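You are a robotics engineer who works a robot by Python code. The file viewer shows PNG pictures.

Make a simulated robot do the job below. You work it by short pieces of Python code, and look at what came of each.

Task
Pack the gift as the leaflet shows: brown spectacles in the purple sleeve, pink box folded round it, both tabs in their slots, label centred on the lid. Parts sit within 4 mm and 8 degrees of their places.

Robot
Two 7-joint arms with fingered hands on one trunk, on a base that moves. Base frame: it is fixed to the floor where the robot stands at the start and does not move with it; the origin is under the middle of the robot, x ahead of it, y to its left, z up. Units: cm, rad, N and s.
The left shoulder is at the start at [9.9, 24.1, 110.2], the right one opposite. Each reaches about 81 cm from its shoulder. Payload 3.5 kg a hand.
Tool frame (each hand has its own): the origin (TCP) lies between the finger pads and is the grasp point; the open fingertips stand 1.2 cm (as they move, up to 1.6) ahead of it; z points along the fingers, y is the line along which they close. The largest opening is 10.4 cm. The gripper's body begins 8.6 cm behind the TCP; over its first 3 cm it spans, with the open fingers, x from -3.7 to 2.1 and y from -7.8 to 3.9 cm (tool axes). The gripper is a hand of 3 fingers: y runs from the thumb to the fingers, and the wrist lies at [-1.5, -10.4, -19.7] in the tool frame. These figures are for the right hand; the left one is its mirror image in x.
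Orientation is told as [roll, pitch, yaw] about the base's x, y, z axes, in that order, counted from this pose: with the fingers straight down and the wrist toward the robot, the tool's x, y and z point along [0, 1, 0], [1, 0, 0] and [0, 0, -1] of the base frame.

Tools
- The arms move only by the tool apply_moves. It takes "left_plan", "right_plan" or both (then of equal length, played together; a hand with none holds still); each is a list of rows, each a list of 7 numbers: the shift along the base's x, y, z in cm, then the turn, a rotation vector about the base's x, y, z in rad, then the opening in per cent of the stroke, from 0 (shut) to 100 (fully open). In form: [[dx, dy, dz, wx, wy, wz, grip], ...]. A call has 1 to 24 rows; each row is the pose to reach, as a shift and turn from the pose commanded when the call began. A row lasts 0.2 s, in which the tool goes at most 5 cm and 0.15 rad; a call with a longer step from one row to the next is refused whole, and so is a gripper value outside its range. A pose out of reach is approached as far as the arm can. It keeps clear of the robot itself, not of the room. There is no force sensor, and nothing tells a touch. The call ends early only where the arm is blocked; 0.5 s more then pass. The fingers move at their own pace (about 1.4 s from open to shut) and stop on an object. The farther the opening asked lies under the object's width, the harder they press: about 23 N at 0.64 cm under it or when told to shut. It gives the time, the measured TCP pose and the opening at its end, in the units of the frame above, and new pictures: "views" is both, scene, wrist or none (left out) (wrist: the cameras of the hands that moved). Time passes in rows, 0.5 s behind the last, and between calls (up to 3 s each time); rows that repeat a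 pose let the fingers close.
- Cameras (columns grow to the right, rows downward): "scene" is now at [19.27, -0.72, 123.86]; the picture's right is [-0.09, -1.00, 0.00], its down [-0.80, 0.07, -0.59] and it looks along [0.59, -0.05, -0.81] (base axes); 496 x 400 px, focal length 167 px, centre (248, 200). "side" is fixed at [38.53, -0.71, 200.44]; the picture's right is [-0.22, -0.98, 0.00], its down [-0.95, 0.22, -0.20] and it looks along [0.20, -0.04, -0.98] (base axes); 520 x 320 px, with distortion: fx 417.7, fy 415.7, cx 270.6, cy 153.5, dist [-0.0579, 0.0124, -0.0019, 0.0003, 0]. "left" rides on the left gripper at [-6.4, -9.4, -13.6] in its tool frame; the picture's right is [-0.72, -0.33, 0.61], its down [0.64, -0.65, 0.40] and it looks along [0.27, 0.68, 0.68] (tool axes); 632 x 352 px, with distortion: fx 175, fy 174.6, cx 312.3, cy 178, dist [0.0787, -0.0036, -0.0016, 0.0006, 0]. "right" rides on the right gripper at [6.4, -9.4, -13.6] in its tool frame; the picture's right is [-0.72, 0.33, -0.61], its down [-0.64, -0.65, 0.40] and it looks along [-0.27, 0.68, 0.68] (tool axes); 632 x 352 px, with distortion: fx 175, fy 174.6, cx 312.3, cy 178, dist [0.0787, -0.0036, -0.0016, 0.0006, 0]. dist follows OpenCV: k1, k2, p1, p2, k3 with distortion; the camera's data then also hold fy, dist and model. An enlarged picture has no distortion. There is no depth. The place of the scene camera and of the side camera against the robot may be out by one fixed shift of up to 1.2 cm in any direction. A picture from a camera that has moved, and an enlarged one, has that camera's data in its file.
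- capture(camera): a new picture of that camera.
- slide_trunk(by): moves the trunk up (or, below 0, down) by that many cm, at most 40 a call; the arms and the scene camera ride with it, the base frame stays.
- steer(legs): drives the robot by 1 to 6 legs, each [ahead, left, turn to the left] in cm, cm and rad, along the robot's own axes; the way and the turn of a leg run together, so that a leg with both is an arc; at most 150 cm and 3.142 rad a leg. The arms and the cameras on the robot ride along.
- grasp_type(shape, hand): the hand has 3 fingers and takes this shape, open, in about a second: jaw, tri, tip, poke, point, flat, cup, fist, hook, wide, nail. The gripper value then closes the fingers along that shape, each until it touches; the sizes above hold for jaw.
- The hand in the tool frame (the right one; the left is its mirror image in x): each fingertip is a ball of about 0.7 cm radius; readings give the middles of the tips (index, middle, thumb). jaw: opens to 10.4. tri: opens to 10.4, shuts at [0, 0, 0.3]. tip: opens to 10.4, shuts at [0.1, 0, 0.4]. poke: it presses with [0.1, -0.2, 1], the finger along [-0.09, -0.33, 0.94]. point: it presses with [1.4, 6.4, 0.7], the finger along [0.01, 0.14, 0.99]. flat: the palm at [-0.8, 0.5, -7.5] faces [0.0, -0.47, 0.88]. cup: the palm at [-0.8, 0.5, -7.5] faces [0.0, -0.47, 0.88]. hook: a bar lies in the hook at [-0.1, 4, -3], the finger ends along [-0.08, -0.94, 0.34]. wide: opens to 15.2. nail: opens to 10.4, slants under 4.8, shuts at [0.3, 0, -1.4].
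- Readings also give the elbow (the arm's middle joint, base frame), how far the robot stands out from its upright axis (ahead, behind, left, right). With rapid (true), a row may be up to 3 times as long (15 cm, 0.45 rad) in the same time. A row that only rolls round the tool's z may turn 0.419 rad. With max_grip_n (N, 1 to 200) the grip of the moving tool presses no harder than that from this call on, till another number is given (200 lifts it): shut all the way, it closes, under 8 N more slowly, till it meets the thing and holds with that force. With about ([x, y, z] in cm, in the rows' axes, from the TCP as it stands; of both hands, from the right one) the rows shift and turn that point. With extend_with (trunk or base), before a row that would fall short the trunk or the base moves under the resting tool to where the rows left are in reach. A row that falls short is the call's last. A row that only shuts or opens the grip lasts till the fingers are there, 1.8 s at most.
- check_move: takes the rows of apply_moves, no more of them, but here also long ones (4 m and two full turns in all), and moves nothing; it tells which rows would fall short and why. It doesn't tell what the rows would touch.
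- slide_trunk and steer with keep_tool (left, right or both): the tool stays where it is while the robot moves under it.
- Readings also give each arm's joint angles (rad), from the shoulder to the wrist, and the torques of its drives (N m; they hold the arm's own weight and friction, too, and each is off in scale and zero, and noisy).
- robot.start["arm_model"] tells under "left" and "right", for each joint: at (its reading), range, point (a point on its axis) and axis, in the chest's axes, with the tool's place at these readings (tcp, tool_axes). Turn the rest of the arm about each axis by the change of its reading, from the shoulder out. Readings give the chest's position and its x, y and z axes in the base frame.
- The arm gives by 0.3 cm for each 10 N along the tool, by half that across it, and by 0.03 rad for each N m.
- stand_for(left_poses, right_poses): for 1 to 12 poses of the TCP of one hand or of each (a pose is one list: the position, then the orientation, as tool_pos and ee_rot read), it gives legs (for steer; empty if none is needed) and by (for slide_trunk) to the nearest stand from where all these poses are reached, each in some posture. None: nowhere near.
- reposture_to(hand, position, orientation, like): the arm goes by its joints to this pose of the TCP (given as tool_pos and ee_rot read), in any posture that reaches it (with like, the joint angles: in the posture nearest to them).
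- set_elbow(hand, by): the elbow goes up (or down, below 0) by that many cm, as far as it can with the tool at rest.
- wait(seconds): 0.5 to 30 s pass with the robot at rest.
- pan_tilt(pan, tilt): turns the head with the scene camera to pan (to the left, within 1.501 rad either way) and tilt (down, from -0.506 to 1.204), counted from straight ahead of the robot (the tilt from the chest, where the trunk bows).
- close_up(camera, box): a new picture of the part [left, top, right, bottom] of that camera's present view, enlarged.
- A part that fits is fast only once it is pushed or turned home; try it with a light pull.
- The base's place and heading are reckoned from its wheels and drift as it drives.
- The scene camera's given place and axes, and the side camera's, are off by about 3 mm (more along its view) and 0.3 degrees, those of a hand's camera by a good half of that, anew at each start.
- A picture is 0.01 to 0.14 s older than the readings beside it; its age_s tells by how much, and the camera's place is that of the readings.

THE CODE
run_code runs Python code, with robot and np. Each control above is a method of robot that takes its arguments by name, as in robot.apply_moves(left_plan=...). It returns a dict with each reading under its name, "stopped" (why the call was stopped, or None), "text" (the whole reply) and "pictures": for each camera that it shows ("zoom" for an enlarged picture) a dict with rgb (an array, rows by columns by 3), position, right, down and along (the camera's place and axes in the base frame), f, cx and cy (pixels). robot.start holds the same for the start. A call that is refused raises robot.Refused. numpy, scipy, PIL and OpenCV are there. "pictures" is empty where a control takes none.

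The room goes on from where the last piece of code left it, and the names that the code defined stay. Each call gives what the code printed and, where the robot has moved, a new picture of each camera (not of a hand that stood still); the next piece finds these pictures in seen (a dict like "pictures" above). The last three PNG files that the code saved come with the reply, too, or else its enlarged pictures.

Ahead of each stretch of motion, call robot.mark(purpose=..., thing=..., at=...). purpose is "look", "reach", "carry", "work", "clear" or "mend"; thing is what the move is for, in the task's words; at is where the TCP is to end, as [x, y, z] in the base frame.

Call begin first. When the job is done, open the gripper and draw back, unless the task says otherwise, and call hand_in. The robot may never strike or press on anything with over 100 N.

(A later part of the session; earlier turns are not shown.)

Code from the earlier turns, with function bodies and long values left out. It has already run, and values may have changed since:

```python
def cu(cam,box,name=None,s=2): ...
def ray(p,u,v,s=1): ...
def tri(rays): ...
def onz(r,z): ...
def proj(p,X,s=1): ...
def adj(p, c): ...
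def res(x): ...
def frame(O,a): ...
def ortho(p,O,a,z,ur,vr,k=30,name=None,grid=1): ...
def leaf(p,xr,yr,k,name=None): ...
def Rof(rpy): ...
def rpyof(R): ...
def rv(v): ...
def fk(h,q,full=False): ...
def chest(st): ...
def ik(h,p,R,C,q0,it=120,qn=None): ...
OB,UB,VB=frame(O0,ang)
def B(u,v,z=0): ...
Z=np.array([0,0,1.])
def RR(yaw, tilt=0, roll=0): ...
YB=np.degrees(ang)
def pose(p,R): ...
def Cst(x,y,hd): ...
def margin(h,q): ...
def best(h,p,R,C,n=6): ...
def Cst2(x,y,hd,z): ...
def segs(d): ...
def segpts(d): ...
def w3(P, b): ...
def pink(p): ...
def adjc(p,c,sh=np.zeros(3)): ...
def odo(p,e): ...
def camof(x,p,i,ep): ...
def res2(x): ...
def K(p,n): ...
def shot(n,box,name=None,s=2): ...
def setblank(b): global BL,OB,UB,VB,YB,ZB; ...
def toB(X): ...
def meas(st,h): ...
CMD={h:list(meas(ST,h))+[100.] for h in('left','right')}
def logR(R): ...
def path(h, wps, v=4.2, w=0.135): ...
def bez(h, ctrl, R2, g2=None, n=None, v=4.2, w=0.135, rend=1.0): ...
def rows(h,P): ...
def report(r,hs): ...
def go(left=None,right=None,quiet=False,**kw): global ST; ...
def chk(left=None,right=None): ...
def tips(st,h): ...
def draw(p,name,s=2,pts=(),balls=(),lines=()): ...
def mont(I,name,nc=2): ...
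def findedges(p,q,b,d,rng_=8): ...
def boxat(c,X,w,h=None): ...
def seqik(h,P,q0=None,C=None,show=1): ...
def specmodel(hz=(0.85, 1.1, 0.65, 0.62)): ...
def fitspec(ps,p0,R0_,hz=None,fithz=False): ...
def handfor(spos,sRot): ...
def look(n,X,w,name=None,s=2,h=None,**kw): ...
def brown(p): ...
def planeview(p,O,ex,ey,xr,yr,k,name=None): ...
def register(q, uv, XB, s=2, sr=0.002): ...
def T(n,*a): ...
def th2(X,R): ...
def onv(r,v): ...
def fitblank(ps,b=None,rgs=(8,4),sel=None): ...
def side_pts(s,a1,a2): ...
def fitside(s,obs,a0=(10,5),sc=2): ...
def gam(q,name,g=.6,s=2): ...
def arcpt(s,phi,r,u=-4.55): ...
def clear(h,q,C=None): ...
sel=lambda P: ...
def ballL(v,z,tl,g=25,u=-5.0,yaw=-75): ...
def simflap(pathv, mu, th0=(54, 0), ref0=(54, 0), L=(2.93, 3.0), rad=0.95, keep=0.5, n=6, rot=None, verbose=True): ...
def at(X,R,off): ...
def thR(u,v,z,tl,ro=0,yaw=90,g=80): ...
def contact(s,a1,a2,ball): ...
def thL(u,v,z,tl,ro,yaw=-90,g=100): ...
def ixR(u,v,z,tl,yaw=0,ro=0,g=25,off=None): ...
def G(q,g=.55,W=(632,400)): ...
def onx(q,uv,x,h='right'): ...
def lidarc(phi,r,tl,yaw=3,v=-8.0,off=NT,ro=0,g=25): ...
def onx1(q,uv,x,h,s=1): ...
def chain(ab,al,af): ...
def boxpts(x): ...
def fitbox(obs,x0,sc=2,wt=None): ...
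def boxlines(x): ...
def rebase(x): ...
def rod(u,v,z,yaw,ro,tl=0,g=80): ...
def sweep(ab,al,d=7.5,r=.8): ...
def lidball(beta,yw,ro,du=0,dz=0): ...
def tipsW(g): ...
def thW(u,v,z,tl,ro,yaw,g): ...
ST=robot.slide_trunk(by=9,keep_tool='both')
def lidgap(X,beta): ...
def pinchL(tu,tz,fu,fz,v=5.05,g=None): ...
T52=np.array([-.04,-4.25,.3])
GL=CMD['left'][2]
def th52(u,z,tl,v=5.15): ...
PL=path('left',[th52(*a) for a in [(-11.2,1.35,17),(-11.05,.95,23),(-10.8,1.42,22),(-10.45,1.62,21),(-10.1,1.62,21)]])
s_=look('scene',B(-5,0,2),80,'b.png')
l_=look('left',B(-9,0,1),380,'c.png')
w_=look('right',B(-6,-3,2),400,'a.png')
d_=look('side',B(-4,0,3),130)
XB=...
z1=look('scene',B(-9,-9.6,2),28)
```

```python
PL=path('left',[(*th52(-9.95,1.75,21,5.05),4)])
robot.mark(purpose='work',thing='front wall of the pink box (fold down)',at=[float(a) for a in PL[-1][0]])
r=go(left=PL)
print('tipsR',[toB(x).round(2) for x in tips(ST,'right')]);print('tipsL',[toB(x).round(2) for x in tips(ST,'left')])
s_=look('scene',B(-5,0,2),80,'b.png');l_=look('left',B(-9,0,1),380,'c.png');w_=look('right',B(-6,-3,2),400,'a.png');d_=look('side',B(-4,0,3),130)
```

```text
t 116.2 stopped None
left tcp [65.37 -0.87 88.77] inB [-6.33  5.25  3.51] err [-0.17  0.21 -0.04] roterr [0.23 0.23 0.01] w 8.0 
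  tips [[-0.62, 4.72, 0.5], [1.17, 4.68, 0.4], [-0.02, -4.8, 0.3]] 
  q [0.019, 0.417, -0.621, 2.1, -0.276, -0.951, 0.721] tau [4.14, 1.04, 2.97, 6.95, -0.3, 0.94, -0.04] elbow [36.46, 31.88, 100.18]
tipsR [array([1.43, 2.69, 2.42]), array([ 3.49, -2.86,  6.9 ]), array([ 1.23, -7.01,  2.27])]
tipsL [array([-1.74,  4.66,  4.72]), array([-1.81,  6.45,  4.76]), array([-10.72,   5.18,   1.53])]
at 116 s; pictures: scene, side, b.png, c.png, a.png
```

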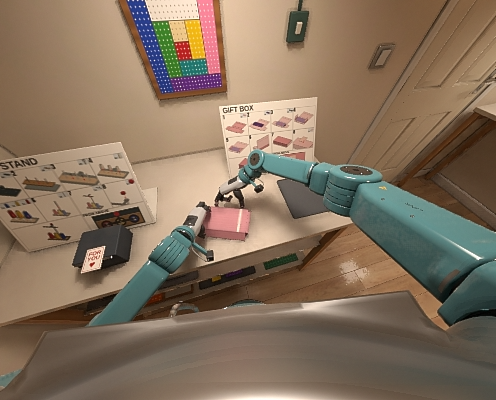

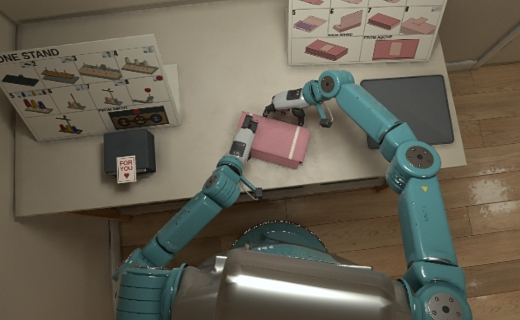

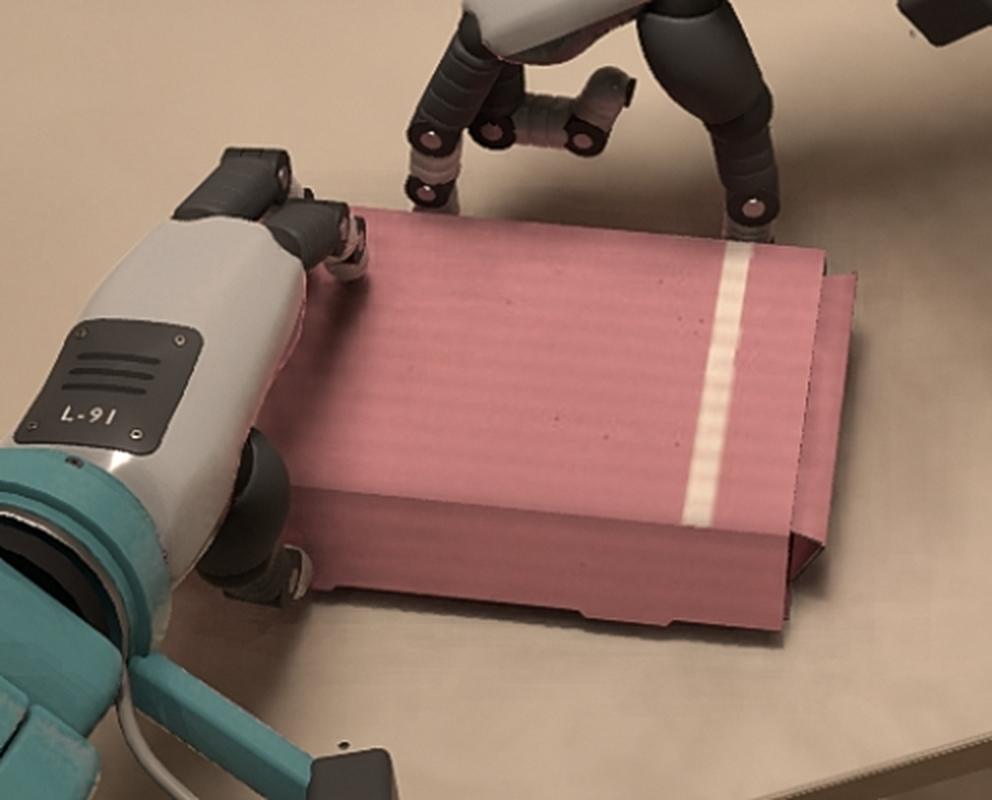

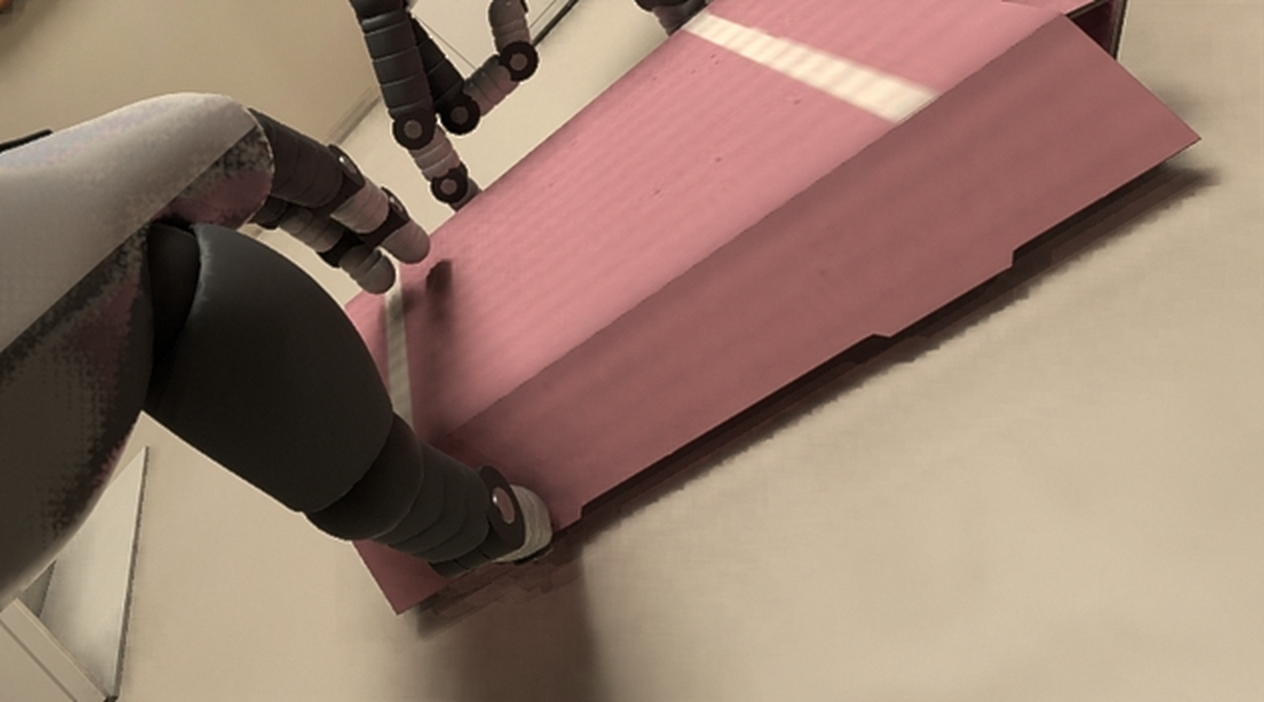

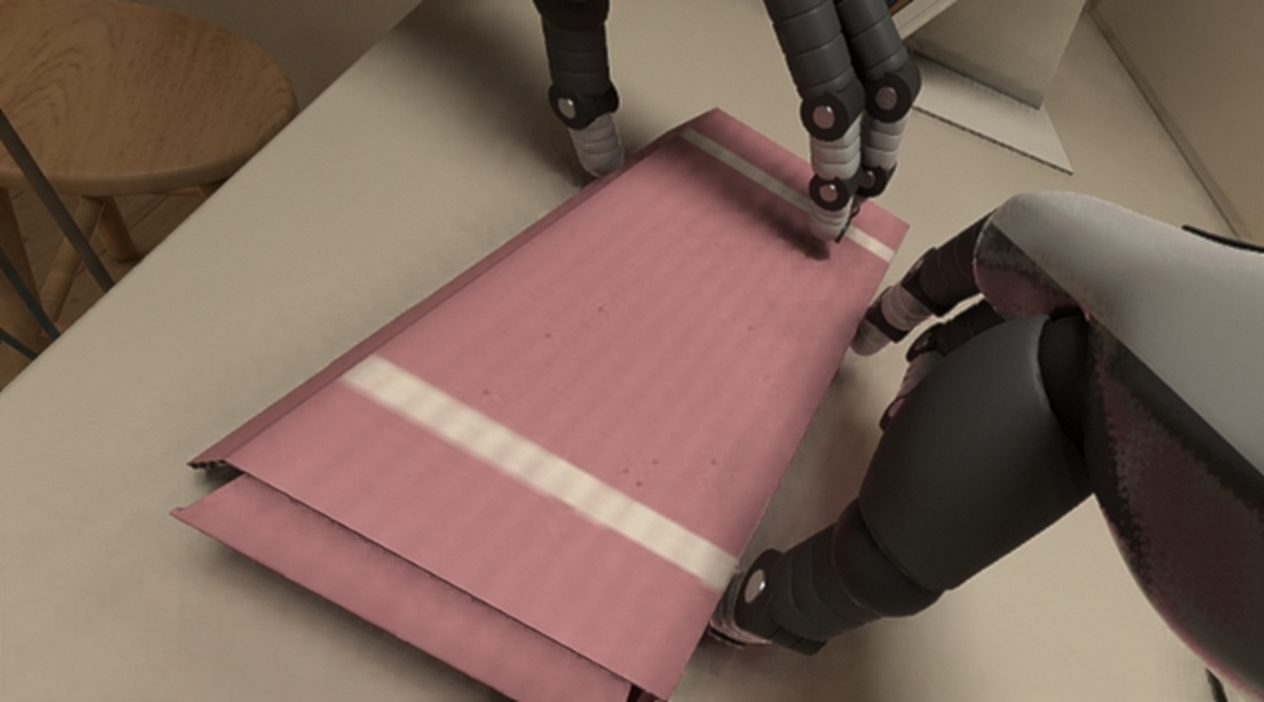

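```python
print(ST['text'])
def jac(h,X,q=None):
    C=chest(ST);q=np.array(ST[h+'_joint angles'] if q is None else q);x,Rt,P,Ax=fk(h,q,True);P=P@C[1].T+C[0];Ax=Ax@C[1].T;return np.cross(Ax,X-P)/100
t0=np.array([13.83,-1.86,3.32,1.98,.62,-.09,.16]);t1=np.array(ST['right_joint torques'])
J=jac('right',tips(ST,'right')[0]);Fx=np.linalg.lstsq(J,t1-t0,rcond=None)[0];print('right pushes with',(Fx@UB).round(1),(Fx@VB).round(1),Fx[2].round(1),(t1-t0-J@Fx).round(2))
XB=fitbox([(s_,{'Rtip':(781,630),'Rwn':(825,544),'Rh1':(826,250),'Rh2':(789,533),'Rwf':(857,272),'Rbn':(789,618)}),(l_,{'Rtip':(1201,139),'Ltip':(398,614),'Rh2':(1063,12),'Lh1':(345,305)}),(w_,{'Lh1':(910,224),'Lh2':(717,109),'Ltip':(678,127),'Rtip':(188,464),'Rh2':(224,458),'Rwn':(168,513)})],[0,0,0,84,93,50,90,90,70,105])
print(chain(*XB[3:6]))
P=boxpts(XB)
z1=look('side',P['Lh1'],30);z2=look('side',P['Lh2'],30);z3=look('left',P['Rh2']-Z*1.5,90);z4=look('right',P['Lh2'],60);z5=look('right',P['Rh2']-Z,130);z6=look('left',P['Ltip'],110)
mont([G(z,.6) for z in(z1,z2,z3,z4,z5,z6)],'a.png')
```

```text
t: 116.2
left_tool_pos: [65.37, -0.87, 88.77]
left_ee_rot: [-0.026, -0.361, -0.454]
left_gripper_width: 8.0
left_shape: wide
left_fingertips: [[-0.62, 4.72, 0.5], [1.17, 4.68, 0.4], [-0.02, -4.8, 0.3]]
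left_joint angles: [0.019, 0.417, -0.621, 2.1, -0.276, -0.951, 0.721]
left_joint torques: [4.14, 1.04, 2.97, 6.95, -0.3, 0.94, -0.04]
left_elbow: [36.46, 31.88, 100.18]
right_tool_pos: [68.91, -11.03, 87.93]
right_ee_rot: [0.276, -0.028, 1.094]
right_gripper_width: 8.25
right_shape: nail
right_fingertips: [[-0.09, 4.94, 0.38], [-0.89, -0.46, -4.66], [0.01, -4.77, 0.28]]
right_joint angles: [1.21, 0.103, -1.545, 0.785, 2.011, -0.958, -0.92]
right_joint torques: [12.94, -3.77, 3.48, 2.77, 1.04, -0.45, 0.06]
right_elbow: [45.11, -32.38, 115.73]
left joints allow a turn about the tool's z of: [5.236, -0.698]
trunk travel left (down, up): [-37.9, 37.5]
robot x, y, heading: [21.31, 0.07, -0.292]
stands out: [58.6, 24.0, 41.9, 30.9]
chest position: [23.62, -0.63, 128.54]
chest axes: [[0.9552, -0.287, -0.0729], [0.2877, 0.9577, 0.0001], [0.0698, -0.021, 0.9973]]
head pan, tilt: [-0.091, 0.941]
right pushes with -1.9 2.2 -0.5 [-0.06 -0.1   0.15 -0.26  0.04 -0.19 -0.11]
base [ 0.3  -0.21 -2.12] back,lid,front [84.9 95.  53.6] L [90. 90.] R [ 69.3 105. ] cost 14.0
[[  0.     0.  ]
 [  0.28   3.14]
 [ -9.28   3.15]
 [-11.15   0.63]]
at 116 s; pictures: a.png
```

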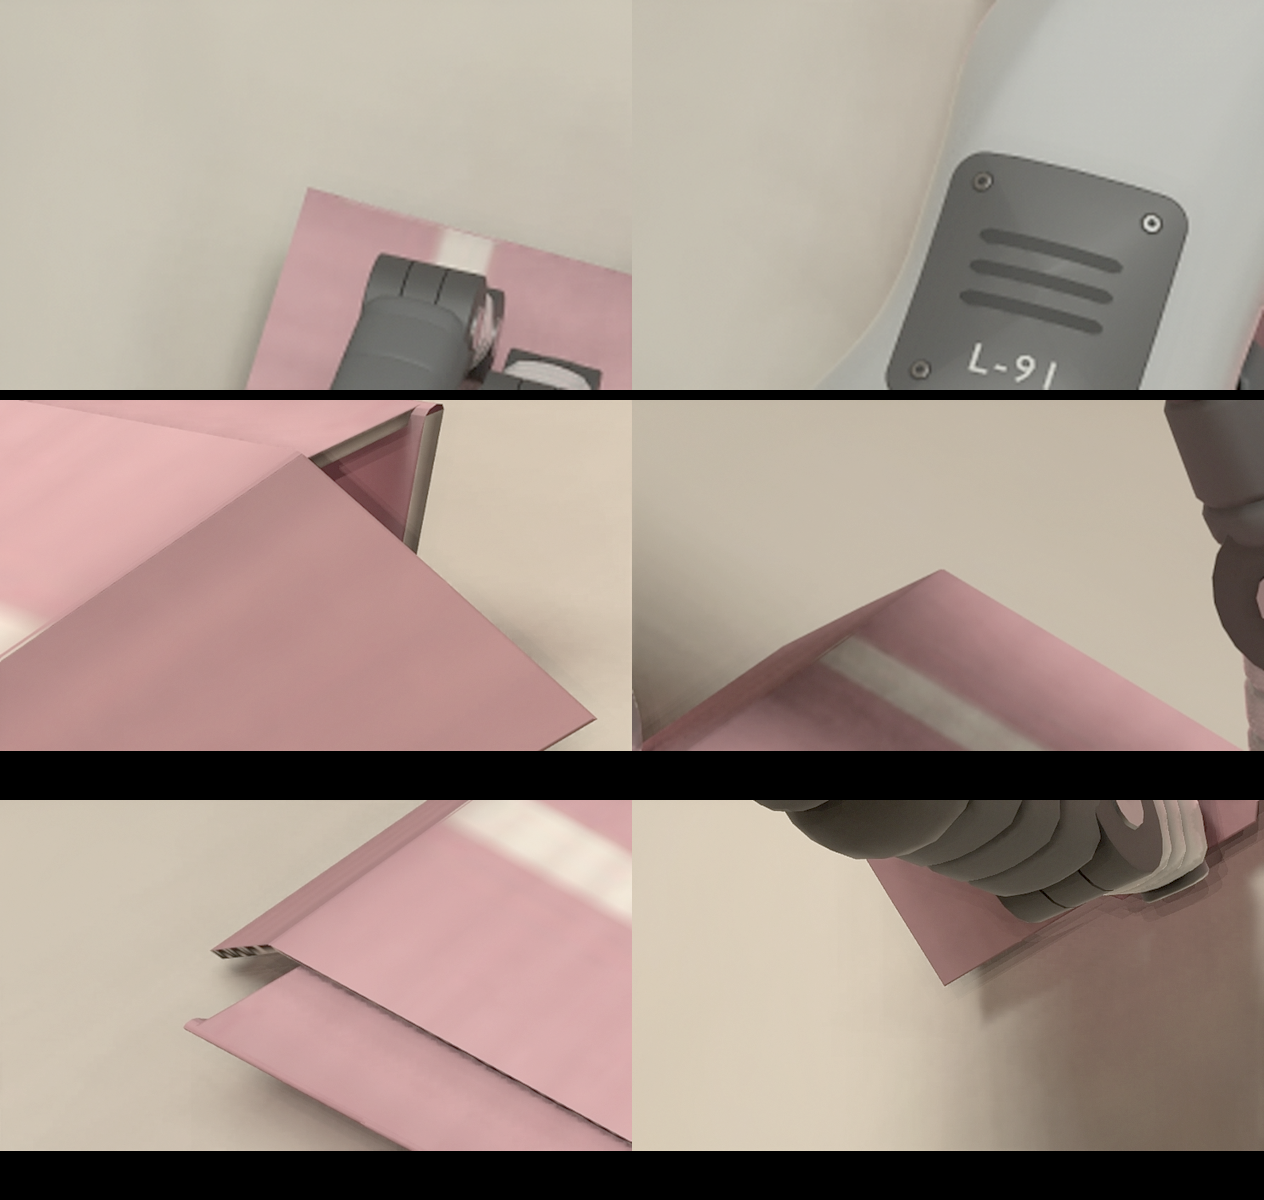

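```python
XB=rebase(XB)
pc,Rc,_=CMD['left'];print(toB(pc+Rc@T52))
PL=path('left',[(pc+UB*.2+Z*.3,None,None),(pc+UB*.55+Z*.5,None,None,2)])
robot.mark(purpose='work',thing='front wall of the pink box (fold down)',at=[float(a) for a in PL[-1][0]])
r=go(left=PL)
print('tipsR',[toB(x).round(2) for x in tips(ST,'right')]);print('tipsL',[toB(x).round(2) for x in tips(ST,'left')])
s_=look('scene',B(-5,0,2),80,'b.png');l_=look('left',B(-9,0,1),380,'c.png');w_=look('right',B(-6,-3,2),400,'a.png');d_=look('side',B(-4,0,3),130)
```

```text
[-10.44   4.88   1.75]
t 117.5 stopped None
left tcp [65.81 -1.22 89.27] inB [-6.27  5.11  4.01] err [-0.21  0.12 -0.04] roterr [0.26 0.28 0.01] w 8.05 
  tips [[-0.62, 4.72, 0.5], [1.17, 4.68, 0.4], [-0.06, -4.97, 0.3]] 
  q [0.04, 0.41, -0.623, 2.098, -0.26, -0.969, 0.71] tau [5.32, 0.1, 4.24, 6.88, -0.55, 1.11, -0.03] elbow [36.97, 31.45, 100.19]
tipsR [array([0.98, 2.91, 2.46]), array([ 3.27, -2.53,  6.93]), array([ 1.17, -6.98,  2.2 ])]
tipsL [array([-1.66,  4.7 ,  5.22]), array([-1.8 ,  6.48,  5.26]), array([-10.81,   4.84,   1.98])]
at 118 s; pictures: scene, left, side, b.png, c.png, a.png
```

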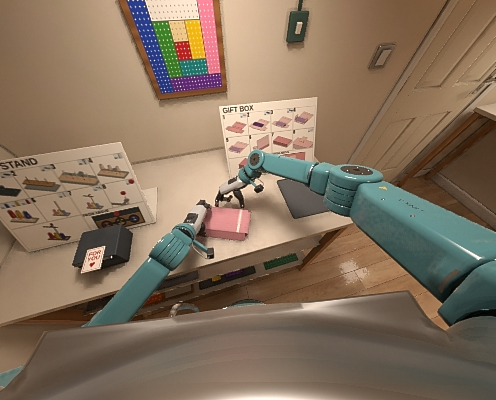

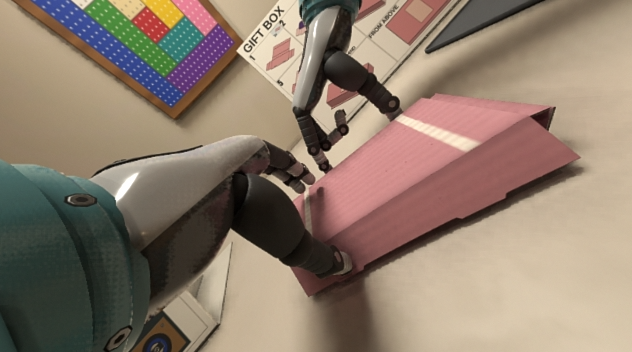

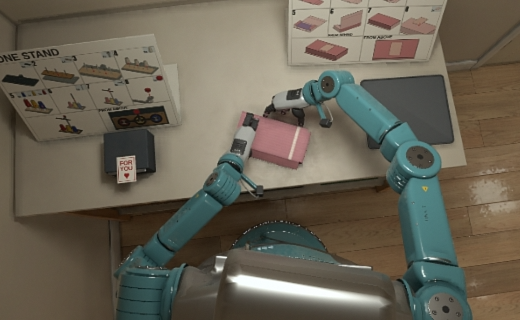

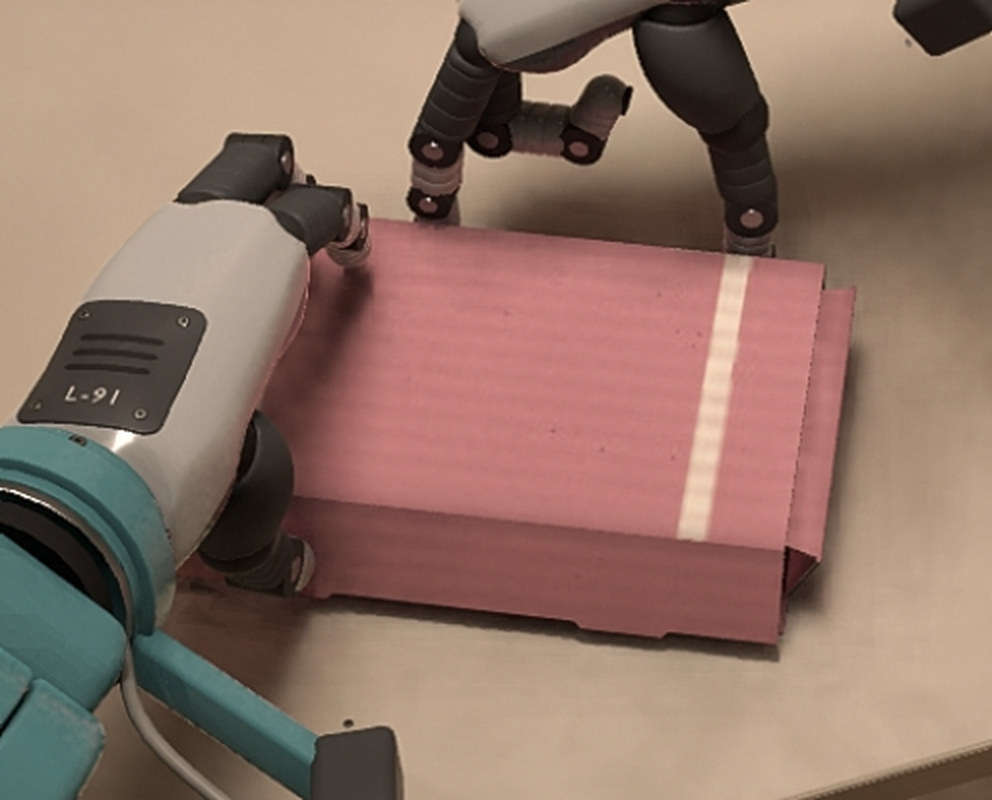

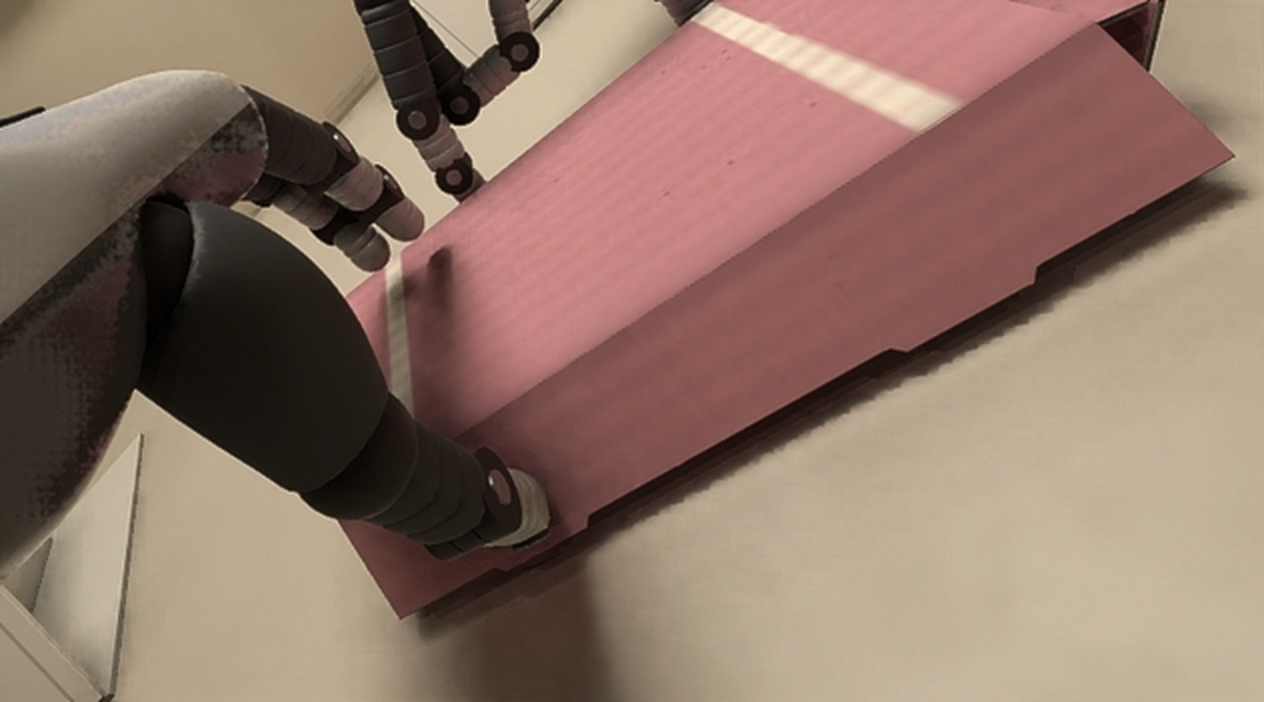

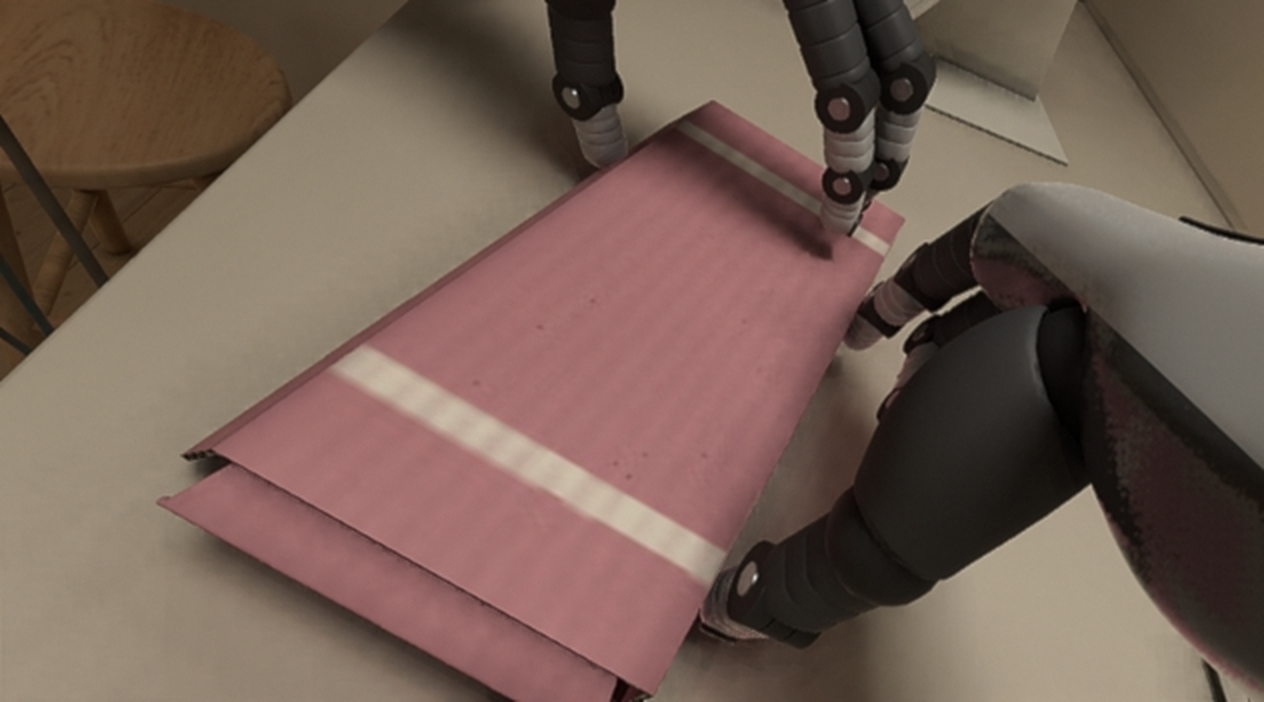

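```python
XB=fitbox([(s_,{'Rtip':(776,643),'Rwn':(820,559),'Rh1':(824,264),'Rh2':(784,548),'Rwf':(855,287),'Rbn':(783,632)}),(l_,{'Rtip':(1236,157),'Ltip':(400,618),'Rh2':(1093,21),'Lh1':(346,295)}),(w_,{'Lh1':(906,217),'Lh2':(712,100),'Ltip':(678,119),'Rtip':(181,455),'Rh2':(215,451),'Rwn':(156,502)})],[0,0,0,84,93,55,90,90,70,105])
print(chain(*XB[3:6]));print(ST['text'])
X=T('stripe',(s_,706,541),(l_,963,106),(w_,328,367))
z=look('left',tips(ST,'left')[2],130,'a.png',balls=tips(ST,'left'))
z2=look('right',tips(ST,'left')[2],70,'b.png',balls=tips(ST,'left'))
```

```text
base [-0.07 -0.06 -0.62] back,lid,front [84.2 95.5 54.2] L [90. 90.] R [ 69.4 105. ] cost 19.2
[[  0.     0.  ]
 [  0.32   3.13]
 [ -9.24   3.17]
 [-11.09   0.63]]
t: 117.5
left_tool_pos: [65.81, -1.22, 89.27]
left_ee_rot: [-0.026, -0.36, -0.454]
left_gripper_width: 8.05
left_shape: wide
left_fingertips: [[-0.62, 4.72, 0.5], [1.17, 4.68, 0.4], [-0.06, -4.97, 0.3]]
left_joint angles: [0.04, 0.41, -0.623, 2.098, -0.26, -0.969, 0.71]
left_joint torques: [5.32, 0.1, 4.24, 6.88, -0.55, 1.11, -0.03]
left_elbow: [36.97, 31.45, 100.19]
right_tool_pos: [68.9, -11.01, 87.96]
right_ee_rot: [0.275, -0.028, 1.09]
right_gripper_width: 8.5
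right_shape: nail
right_fingertips: [[-0.05, 4.9, 0.38], [-0.89, -0.46, -4.66], [-0.04, -5.0, 0.36]]
right_joint angles: [1.21, 0.105, -1.545, 0.792, 2.009, -0.955, -0.911]
right_joint torques: [12.39, -3.8, 3.21, 3.21, 1.08, -0.77, 0.08]
right_elbow: [45.25, -32.59, 115.52]
left joints allow a turn about the tool's z of: [5.236, -0.698]
trunk travel left (down, up): [-37.9, 37.5]
robot x, y, heading: [21.31, 0.07, -0.292]
stands out: [58.5, 24.0, 41.7, 30.9]
chest position: [23.61, -0.62, 128.55]
chest axes: [[0.9552, -0.2869, -0.0728], [0.2877, 0.9577, 0.0], [0.0697, -0.0209, 0.9973]]
head pan, tilt: [-0.091, 0.941]
stripe [-9.52 -7.26  3.27] [0.07 0.05 0.03]
at 118 s; pictures: a.png, b.png
```

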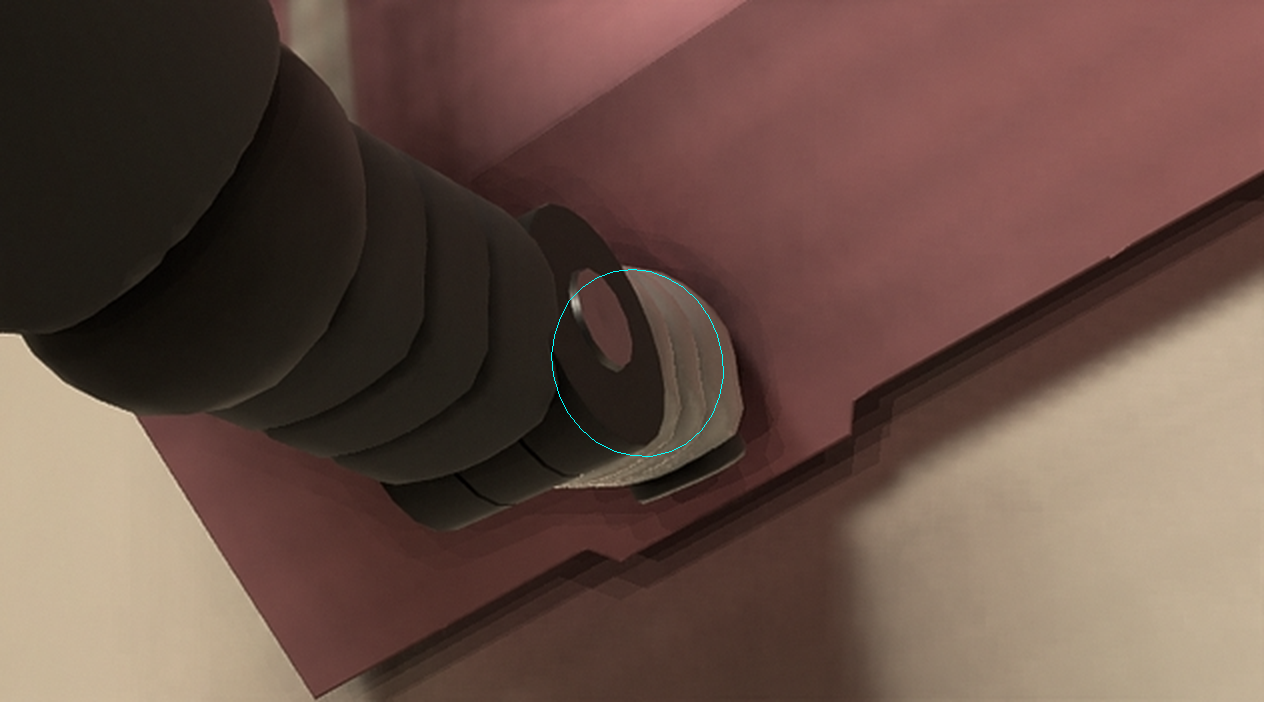

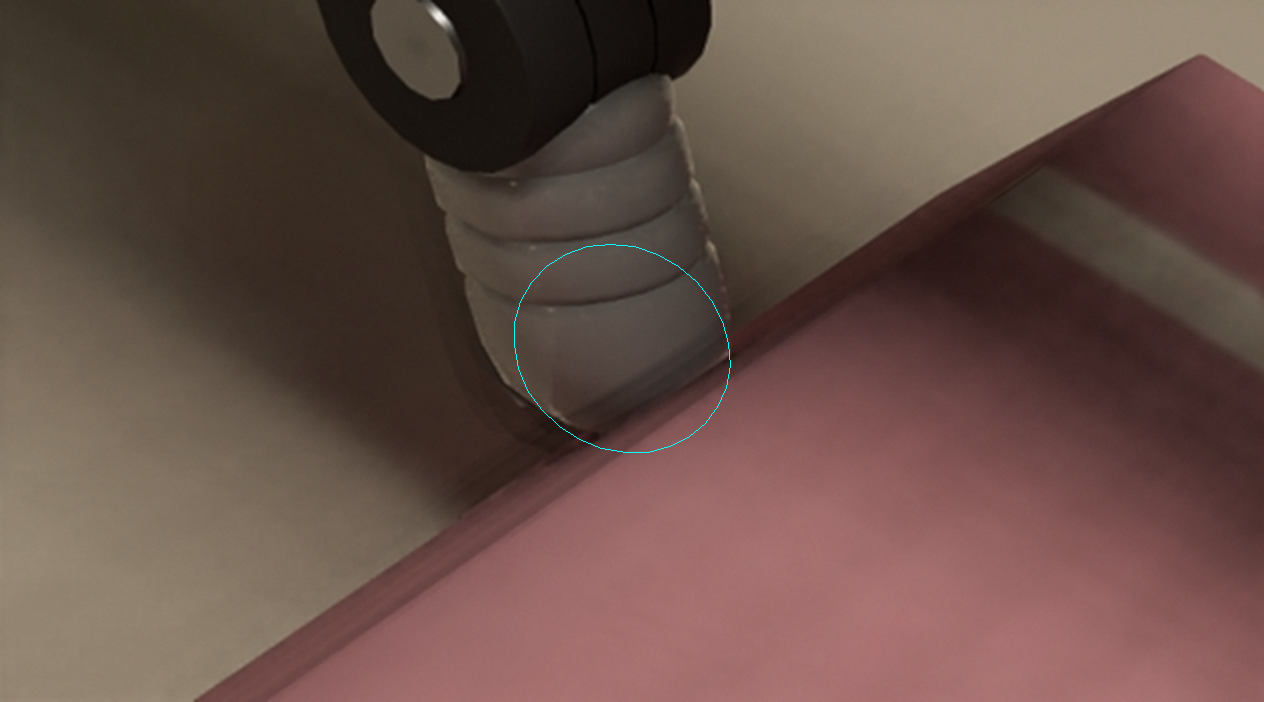

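```python
XB=rebase(XB)
pc,Rc,_=CMD['left'];c0=toB(pc+Rc@T52);print(c0)
def thc(u,z,v=None): return (B(u,c0[1] if v is None else v,z)-Rc@T52,Rc,GL)
PL=path('left',[thc(-10.3,1.6),thc(-10.4,1.0),thc(-10.2,1.1),thc(-9.9,1.5),thc(-9.7,1.65)])
robot.mark(purpose='work',thing='front wall of the pink box (fold down)',at=[float(a) for a in PL[-1][0]])
r=go(left=PL)
print('tipsR',[toB(x).round(2) for x in tips(ST,'right')]);print('tipsL',[toB(x).round(2) for x in tips(ST,'left')])
s_=look('scene',B(-5,0,2),80,'b.png');l_=look('left',B(-9,0,1),380,'c.png');w_=look('right',B(-6,-3,2),400,'a.png');d_=look('side',B(-4,0,3),130)
```

```text
[-9.87  4.83  2.25]
t 119.0 stopped None
left tcp [65.83 -1.34 88.6 ] inB [-6.19  5.01  3.34] err [-0.34  0.09 -0.11] roterr [ 0.19  0.38 -0.09] w 8.09 
  tips [[-0.62, 4.72, 0.5], [1.17, 4.68, 0.4], [-0.06, -4.97, 0.3]] 
  q [0.038, 0.405, -0.621, 2.075, -0.265, -0.948, 0.714] tau [3.18, 0.08, 3.71, 5.69, -0.44, 0.75, -0.09] elbow [36.8, 31.46, 99.92]
tipsR [array([0.88, 3.04, 2.44]), array([ 3.24, -2.37,  6.91]), array([ 1.2 , -6.85,  2.18])]
tipsL [array([-1.57,  4.64,  4.55]), array([-1.73,  6.43,  4.58]), array([-10.73,   4.69,   1.31])]
at 119 s; pictures: scene, left, side, b.png, c.png, a.png
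```

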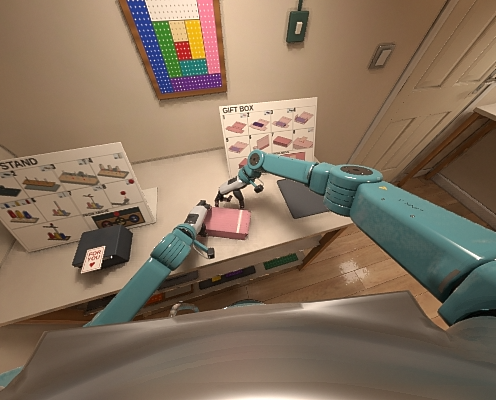

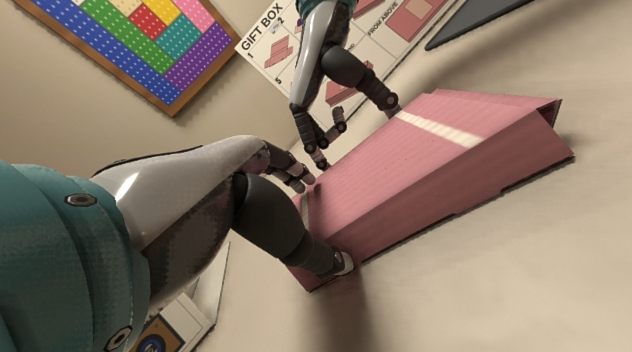

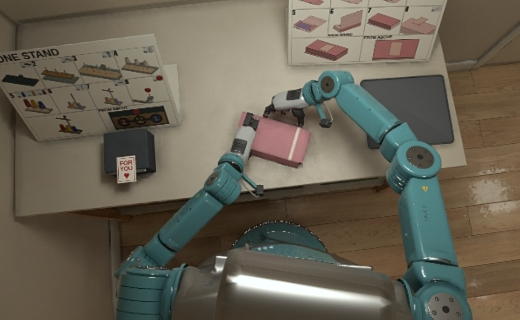

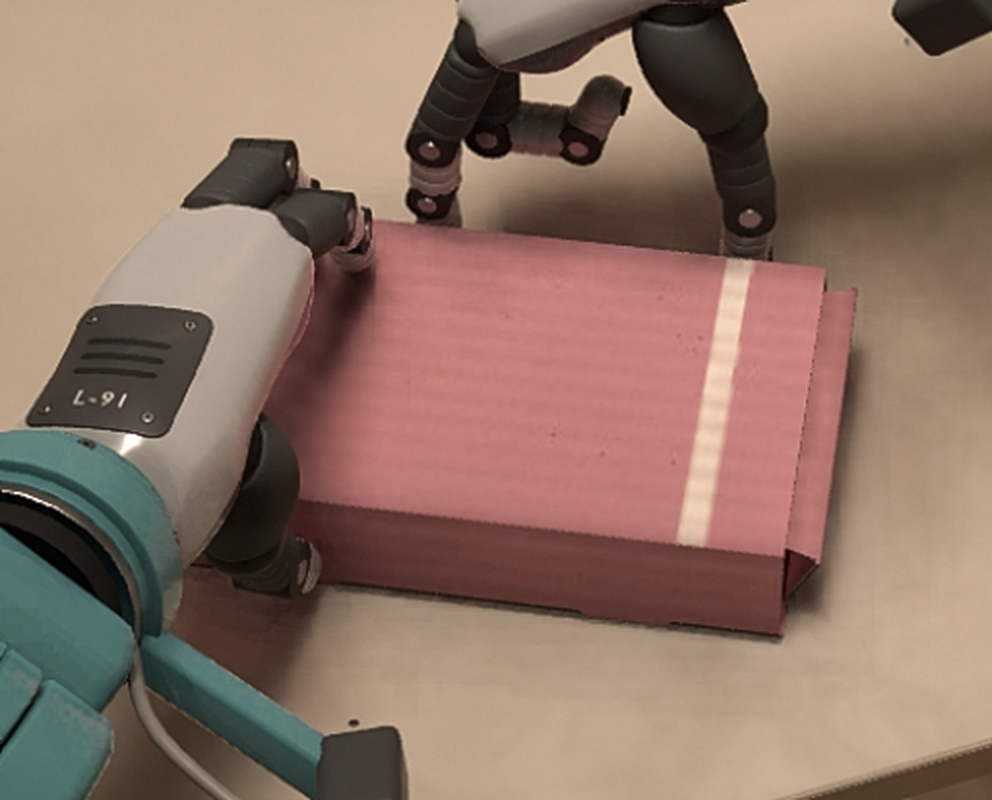

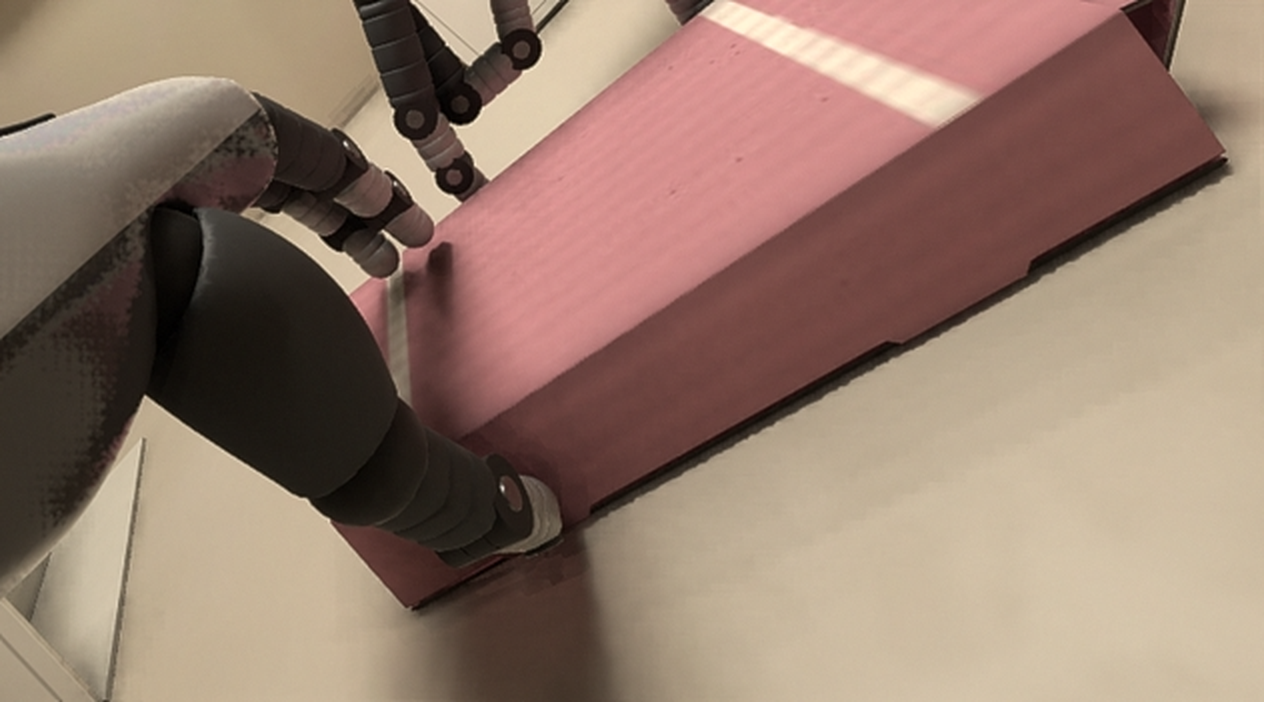

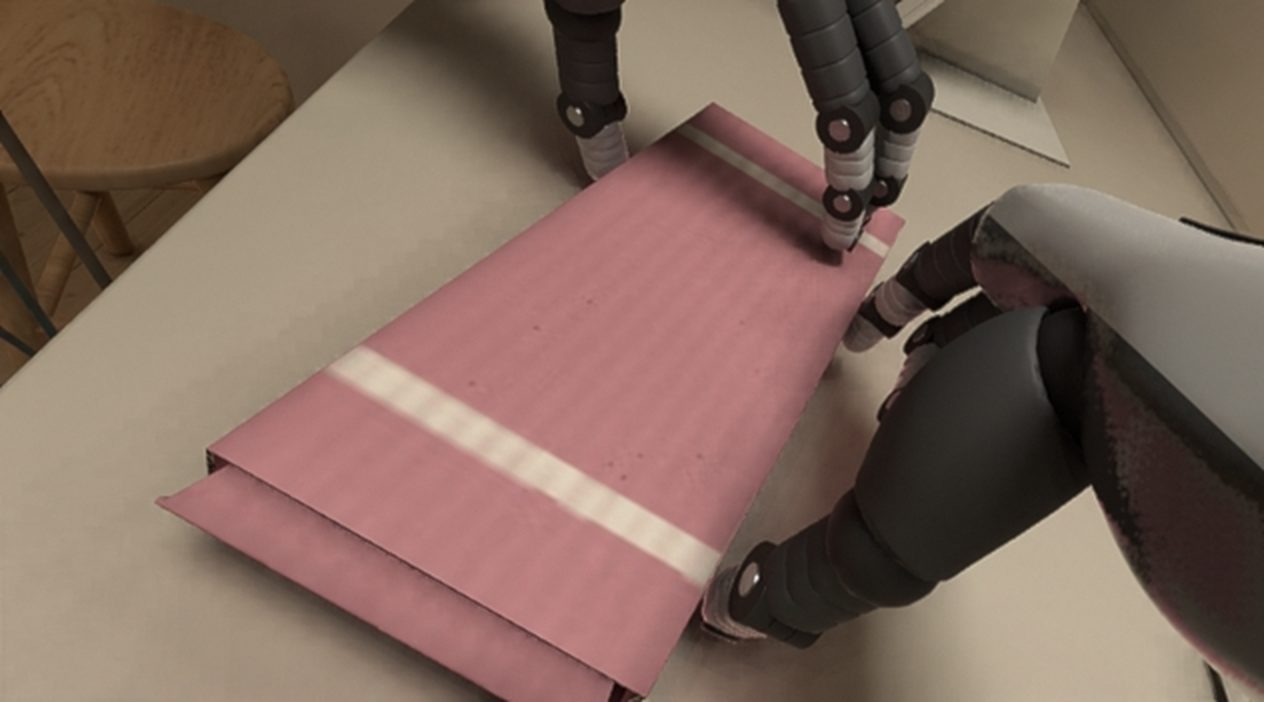

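```python
import inspect
print(XB, YB, B(0,0,0), CMD)
```

```text
[  0.     0.     0.    84.24  95.54  54.22  90.    90.    69.44 105.  ] -29.288742947398347 [68.77 -8.74 85.26] {'left': [array([66.17, -1.43, 88.71]), array([[ 0.45,  0.84,  0.31],
       [ 0.89, -0.41, -0.18],
       [-0.03,  0.36, -0.93]]), np.float64(52.20591133905359)], 'right': [array([ 68.64, -10.66,  87.92]), array([[-0.86,  0.45, -0.24],
       [ 0.43,  0.89,  0.14],
       [ 0.28,  0.02, -0.96]]), 80]}
at 119 s; pictures: none, as the robot has not moved
```

```python
s_=look('scene',B(-5,0,1.5),90,'a.png')
l_=look('left',B(-8,0,1.5),240,'b.png')
w_=look('right',B(-7,-6,1.5),240,'c.png')
print(s_['rgb'].shape,l_['rgb'].shape,w_['rgb'].shape)
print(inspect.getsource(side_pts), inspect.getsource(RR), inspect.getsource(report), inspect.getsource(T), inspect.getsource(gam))
```

```text
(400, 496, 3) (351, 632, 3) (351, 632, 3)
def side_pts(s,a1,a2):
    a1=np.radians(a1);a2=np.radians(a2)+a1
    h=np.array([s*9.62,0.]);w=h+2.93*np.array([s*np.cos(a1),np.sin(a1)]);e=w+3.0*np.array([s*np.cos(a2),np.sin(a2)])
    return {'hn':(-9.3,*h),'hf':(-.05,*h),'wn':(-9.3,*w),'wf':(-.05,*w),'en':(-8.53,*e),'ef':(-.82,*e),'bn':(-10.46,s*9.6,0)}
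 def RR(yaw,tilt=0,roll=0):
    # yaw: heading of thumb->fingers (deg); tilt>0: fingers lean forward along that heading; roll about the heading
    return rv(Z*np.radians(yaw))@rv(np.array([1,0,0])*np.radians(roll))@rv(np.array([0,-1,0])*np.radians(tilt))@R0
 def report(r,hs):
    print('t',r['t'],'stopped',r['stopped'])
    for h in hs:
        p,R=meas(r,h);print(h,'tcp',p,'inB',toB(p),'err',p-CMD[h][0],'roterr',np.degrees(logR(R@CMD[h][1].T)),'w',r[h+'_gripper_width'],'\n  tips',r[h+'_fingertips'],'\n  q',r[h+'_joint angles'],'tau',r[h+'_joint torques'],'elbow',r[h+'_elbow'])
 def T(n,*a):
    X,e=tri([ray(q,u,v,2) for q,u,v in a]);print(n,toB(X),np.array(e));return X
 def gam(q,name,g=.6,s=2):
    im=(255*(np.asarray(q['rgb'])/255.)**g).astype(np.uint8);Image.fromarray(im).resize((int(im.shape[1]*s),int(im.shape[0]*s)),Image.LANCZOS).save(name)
at 119 s; pictures: a.png, b.png, c.png
```

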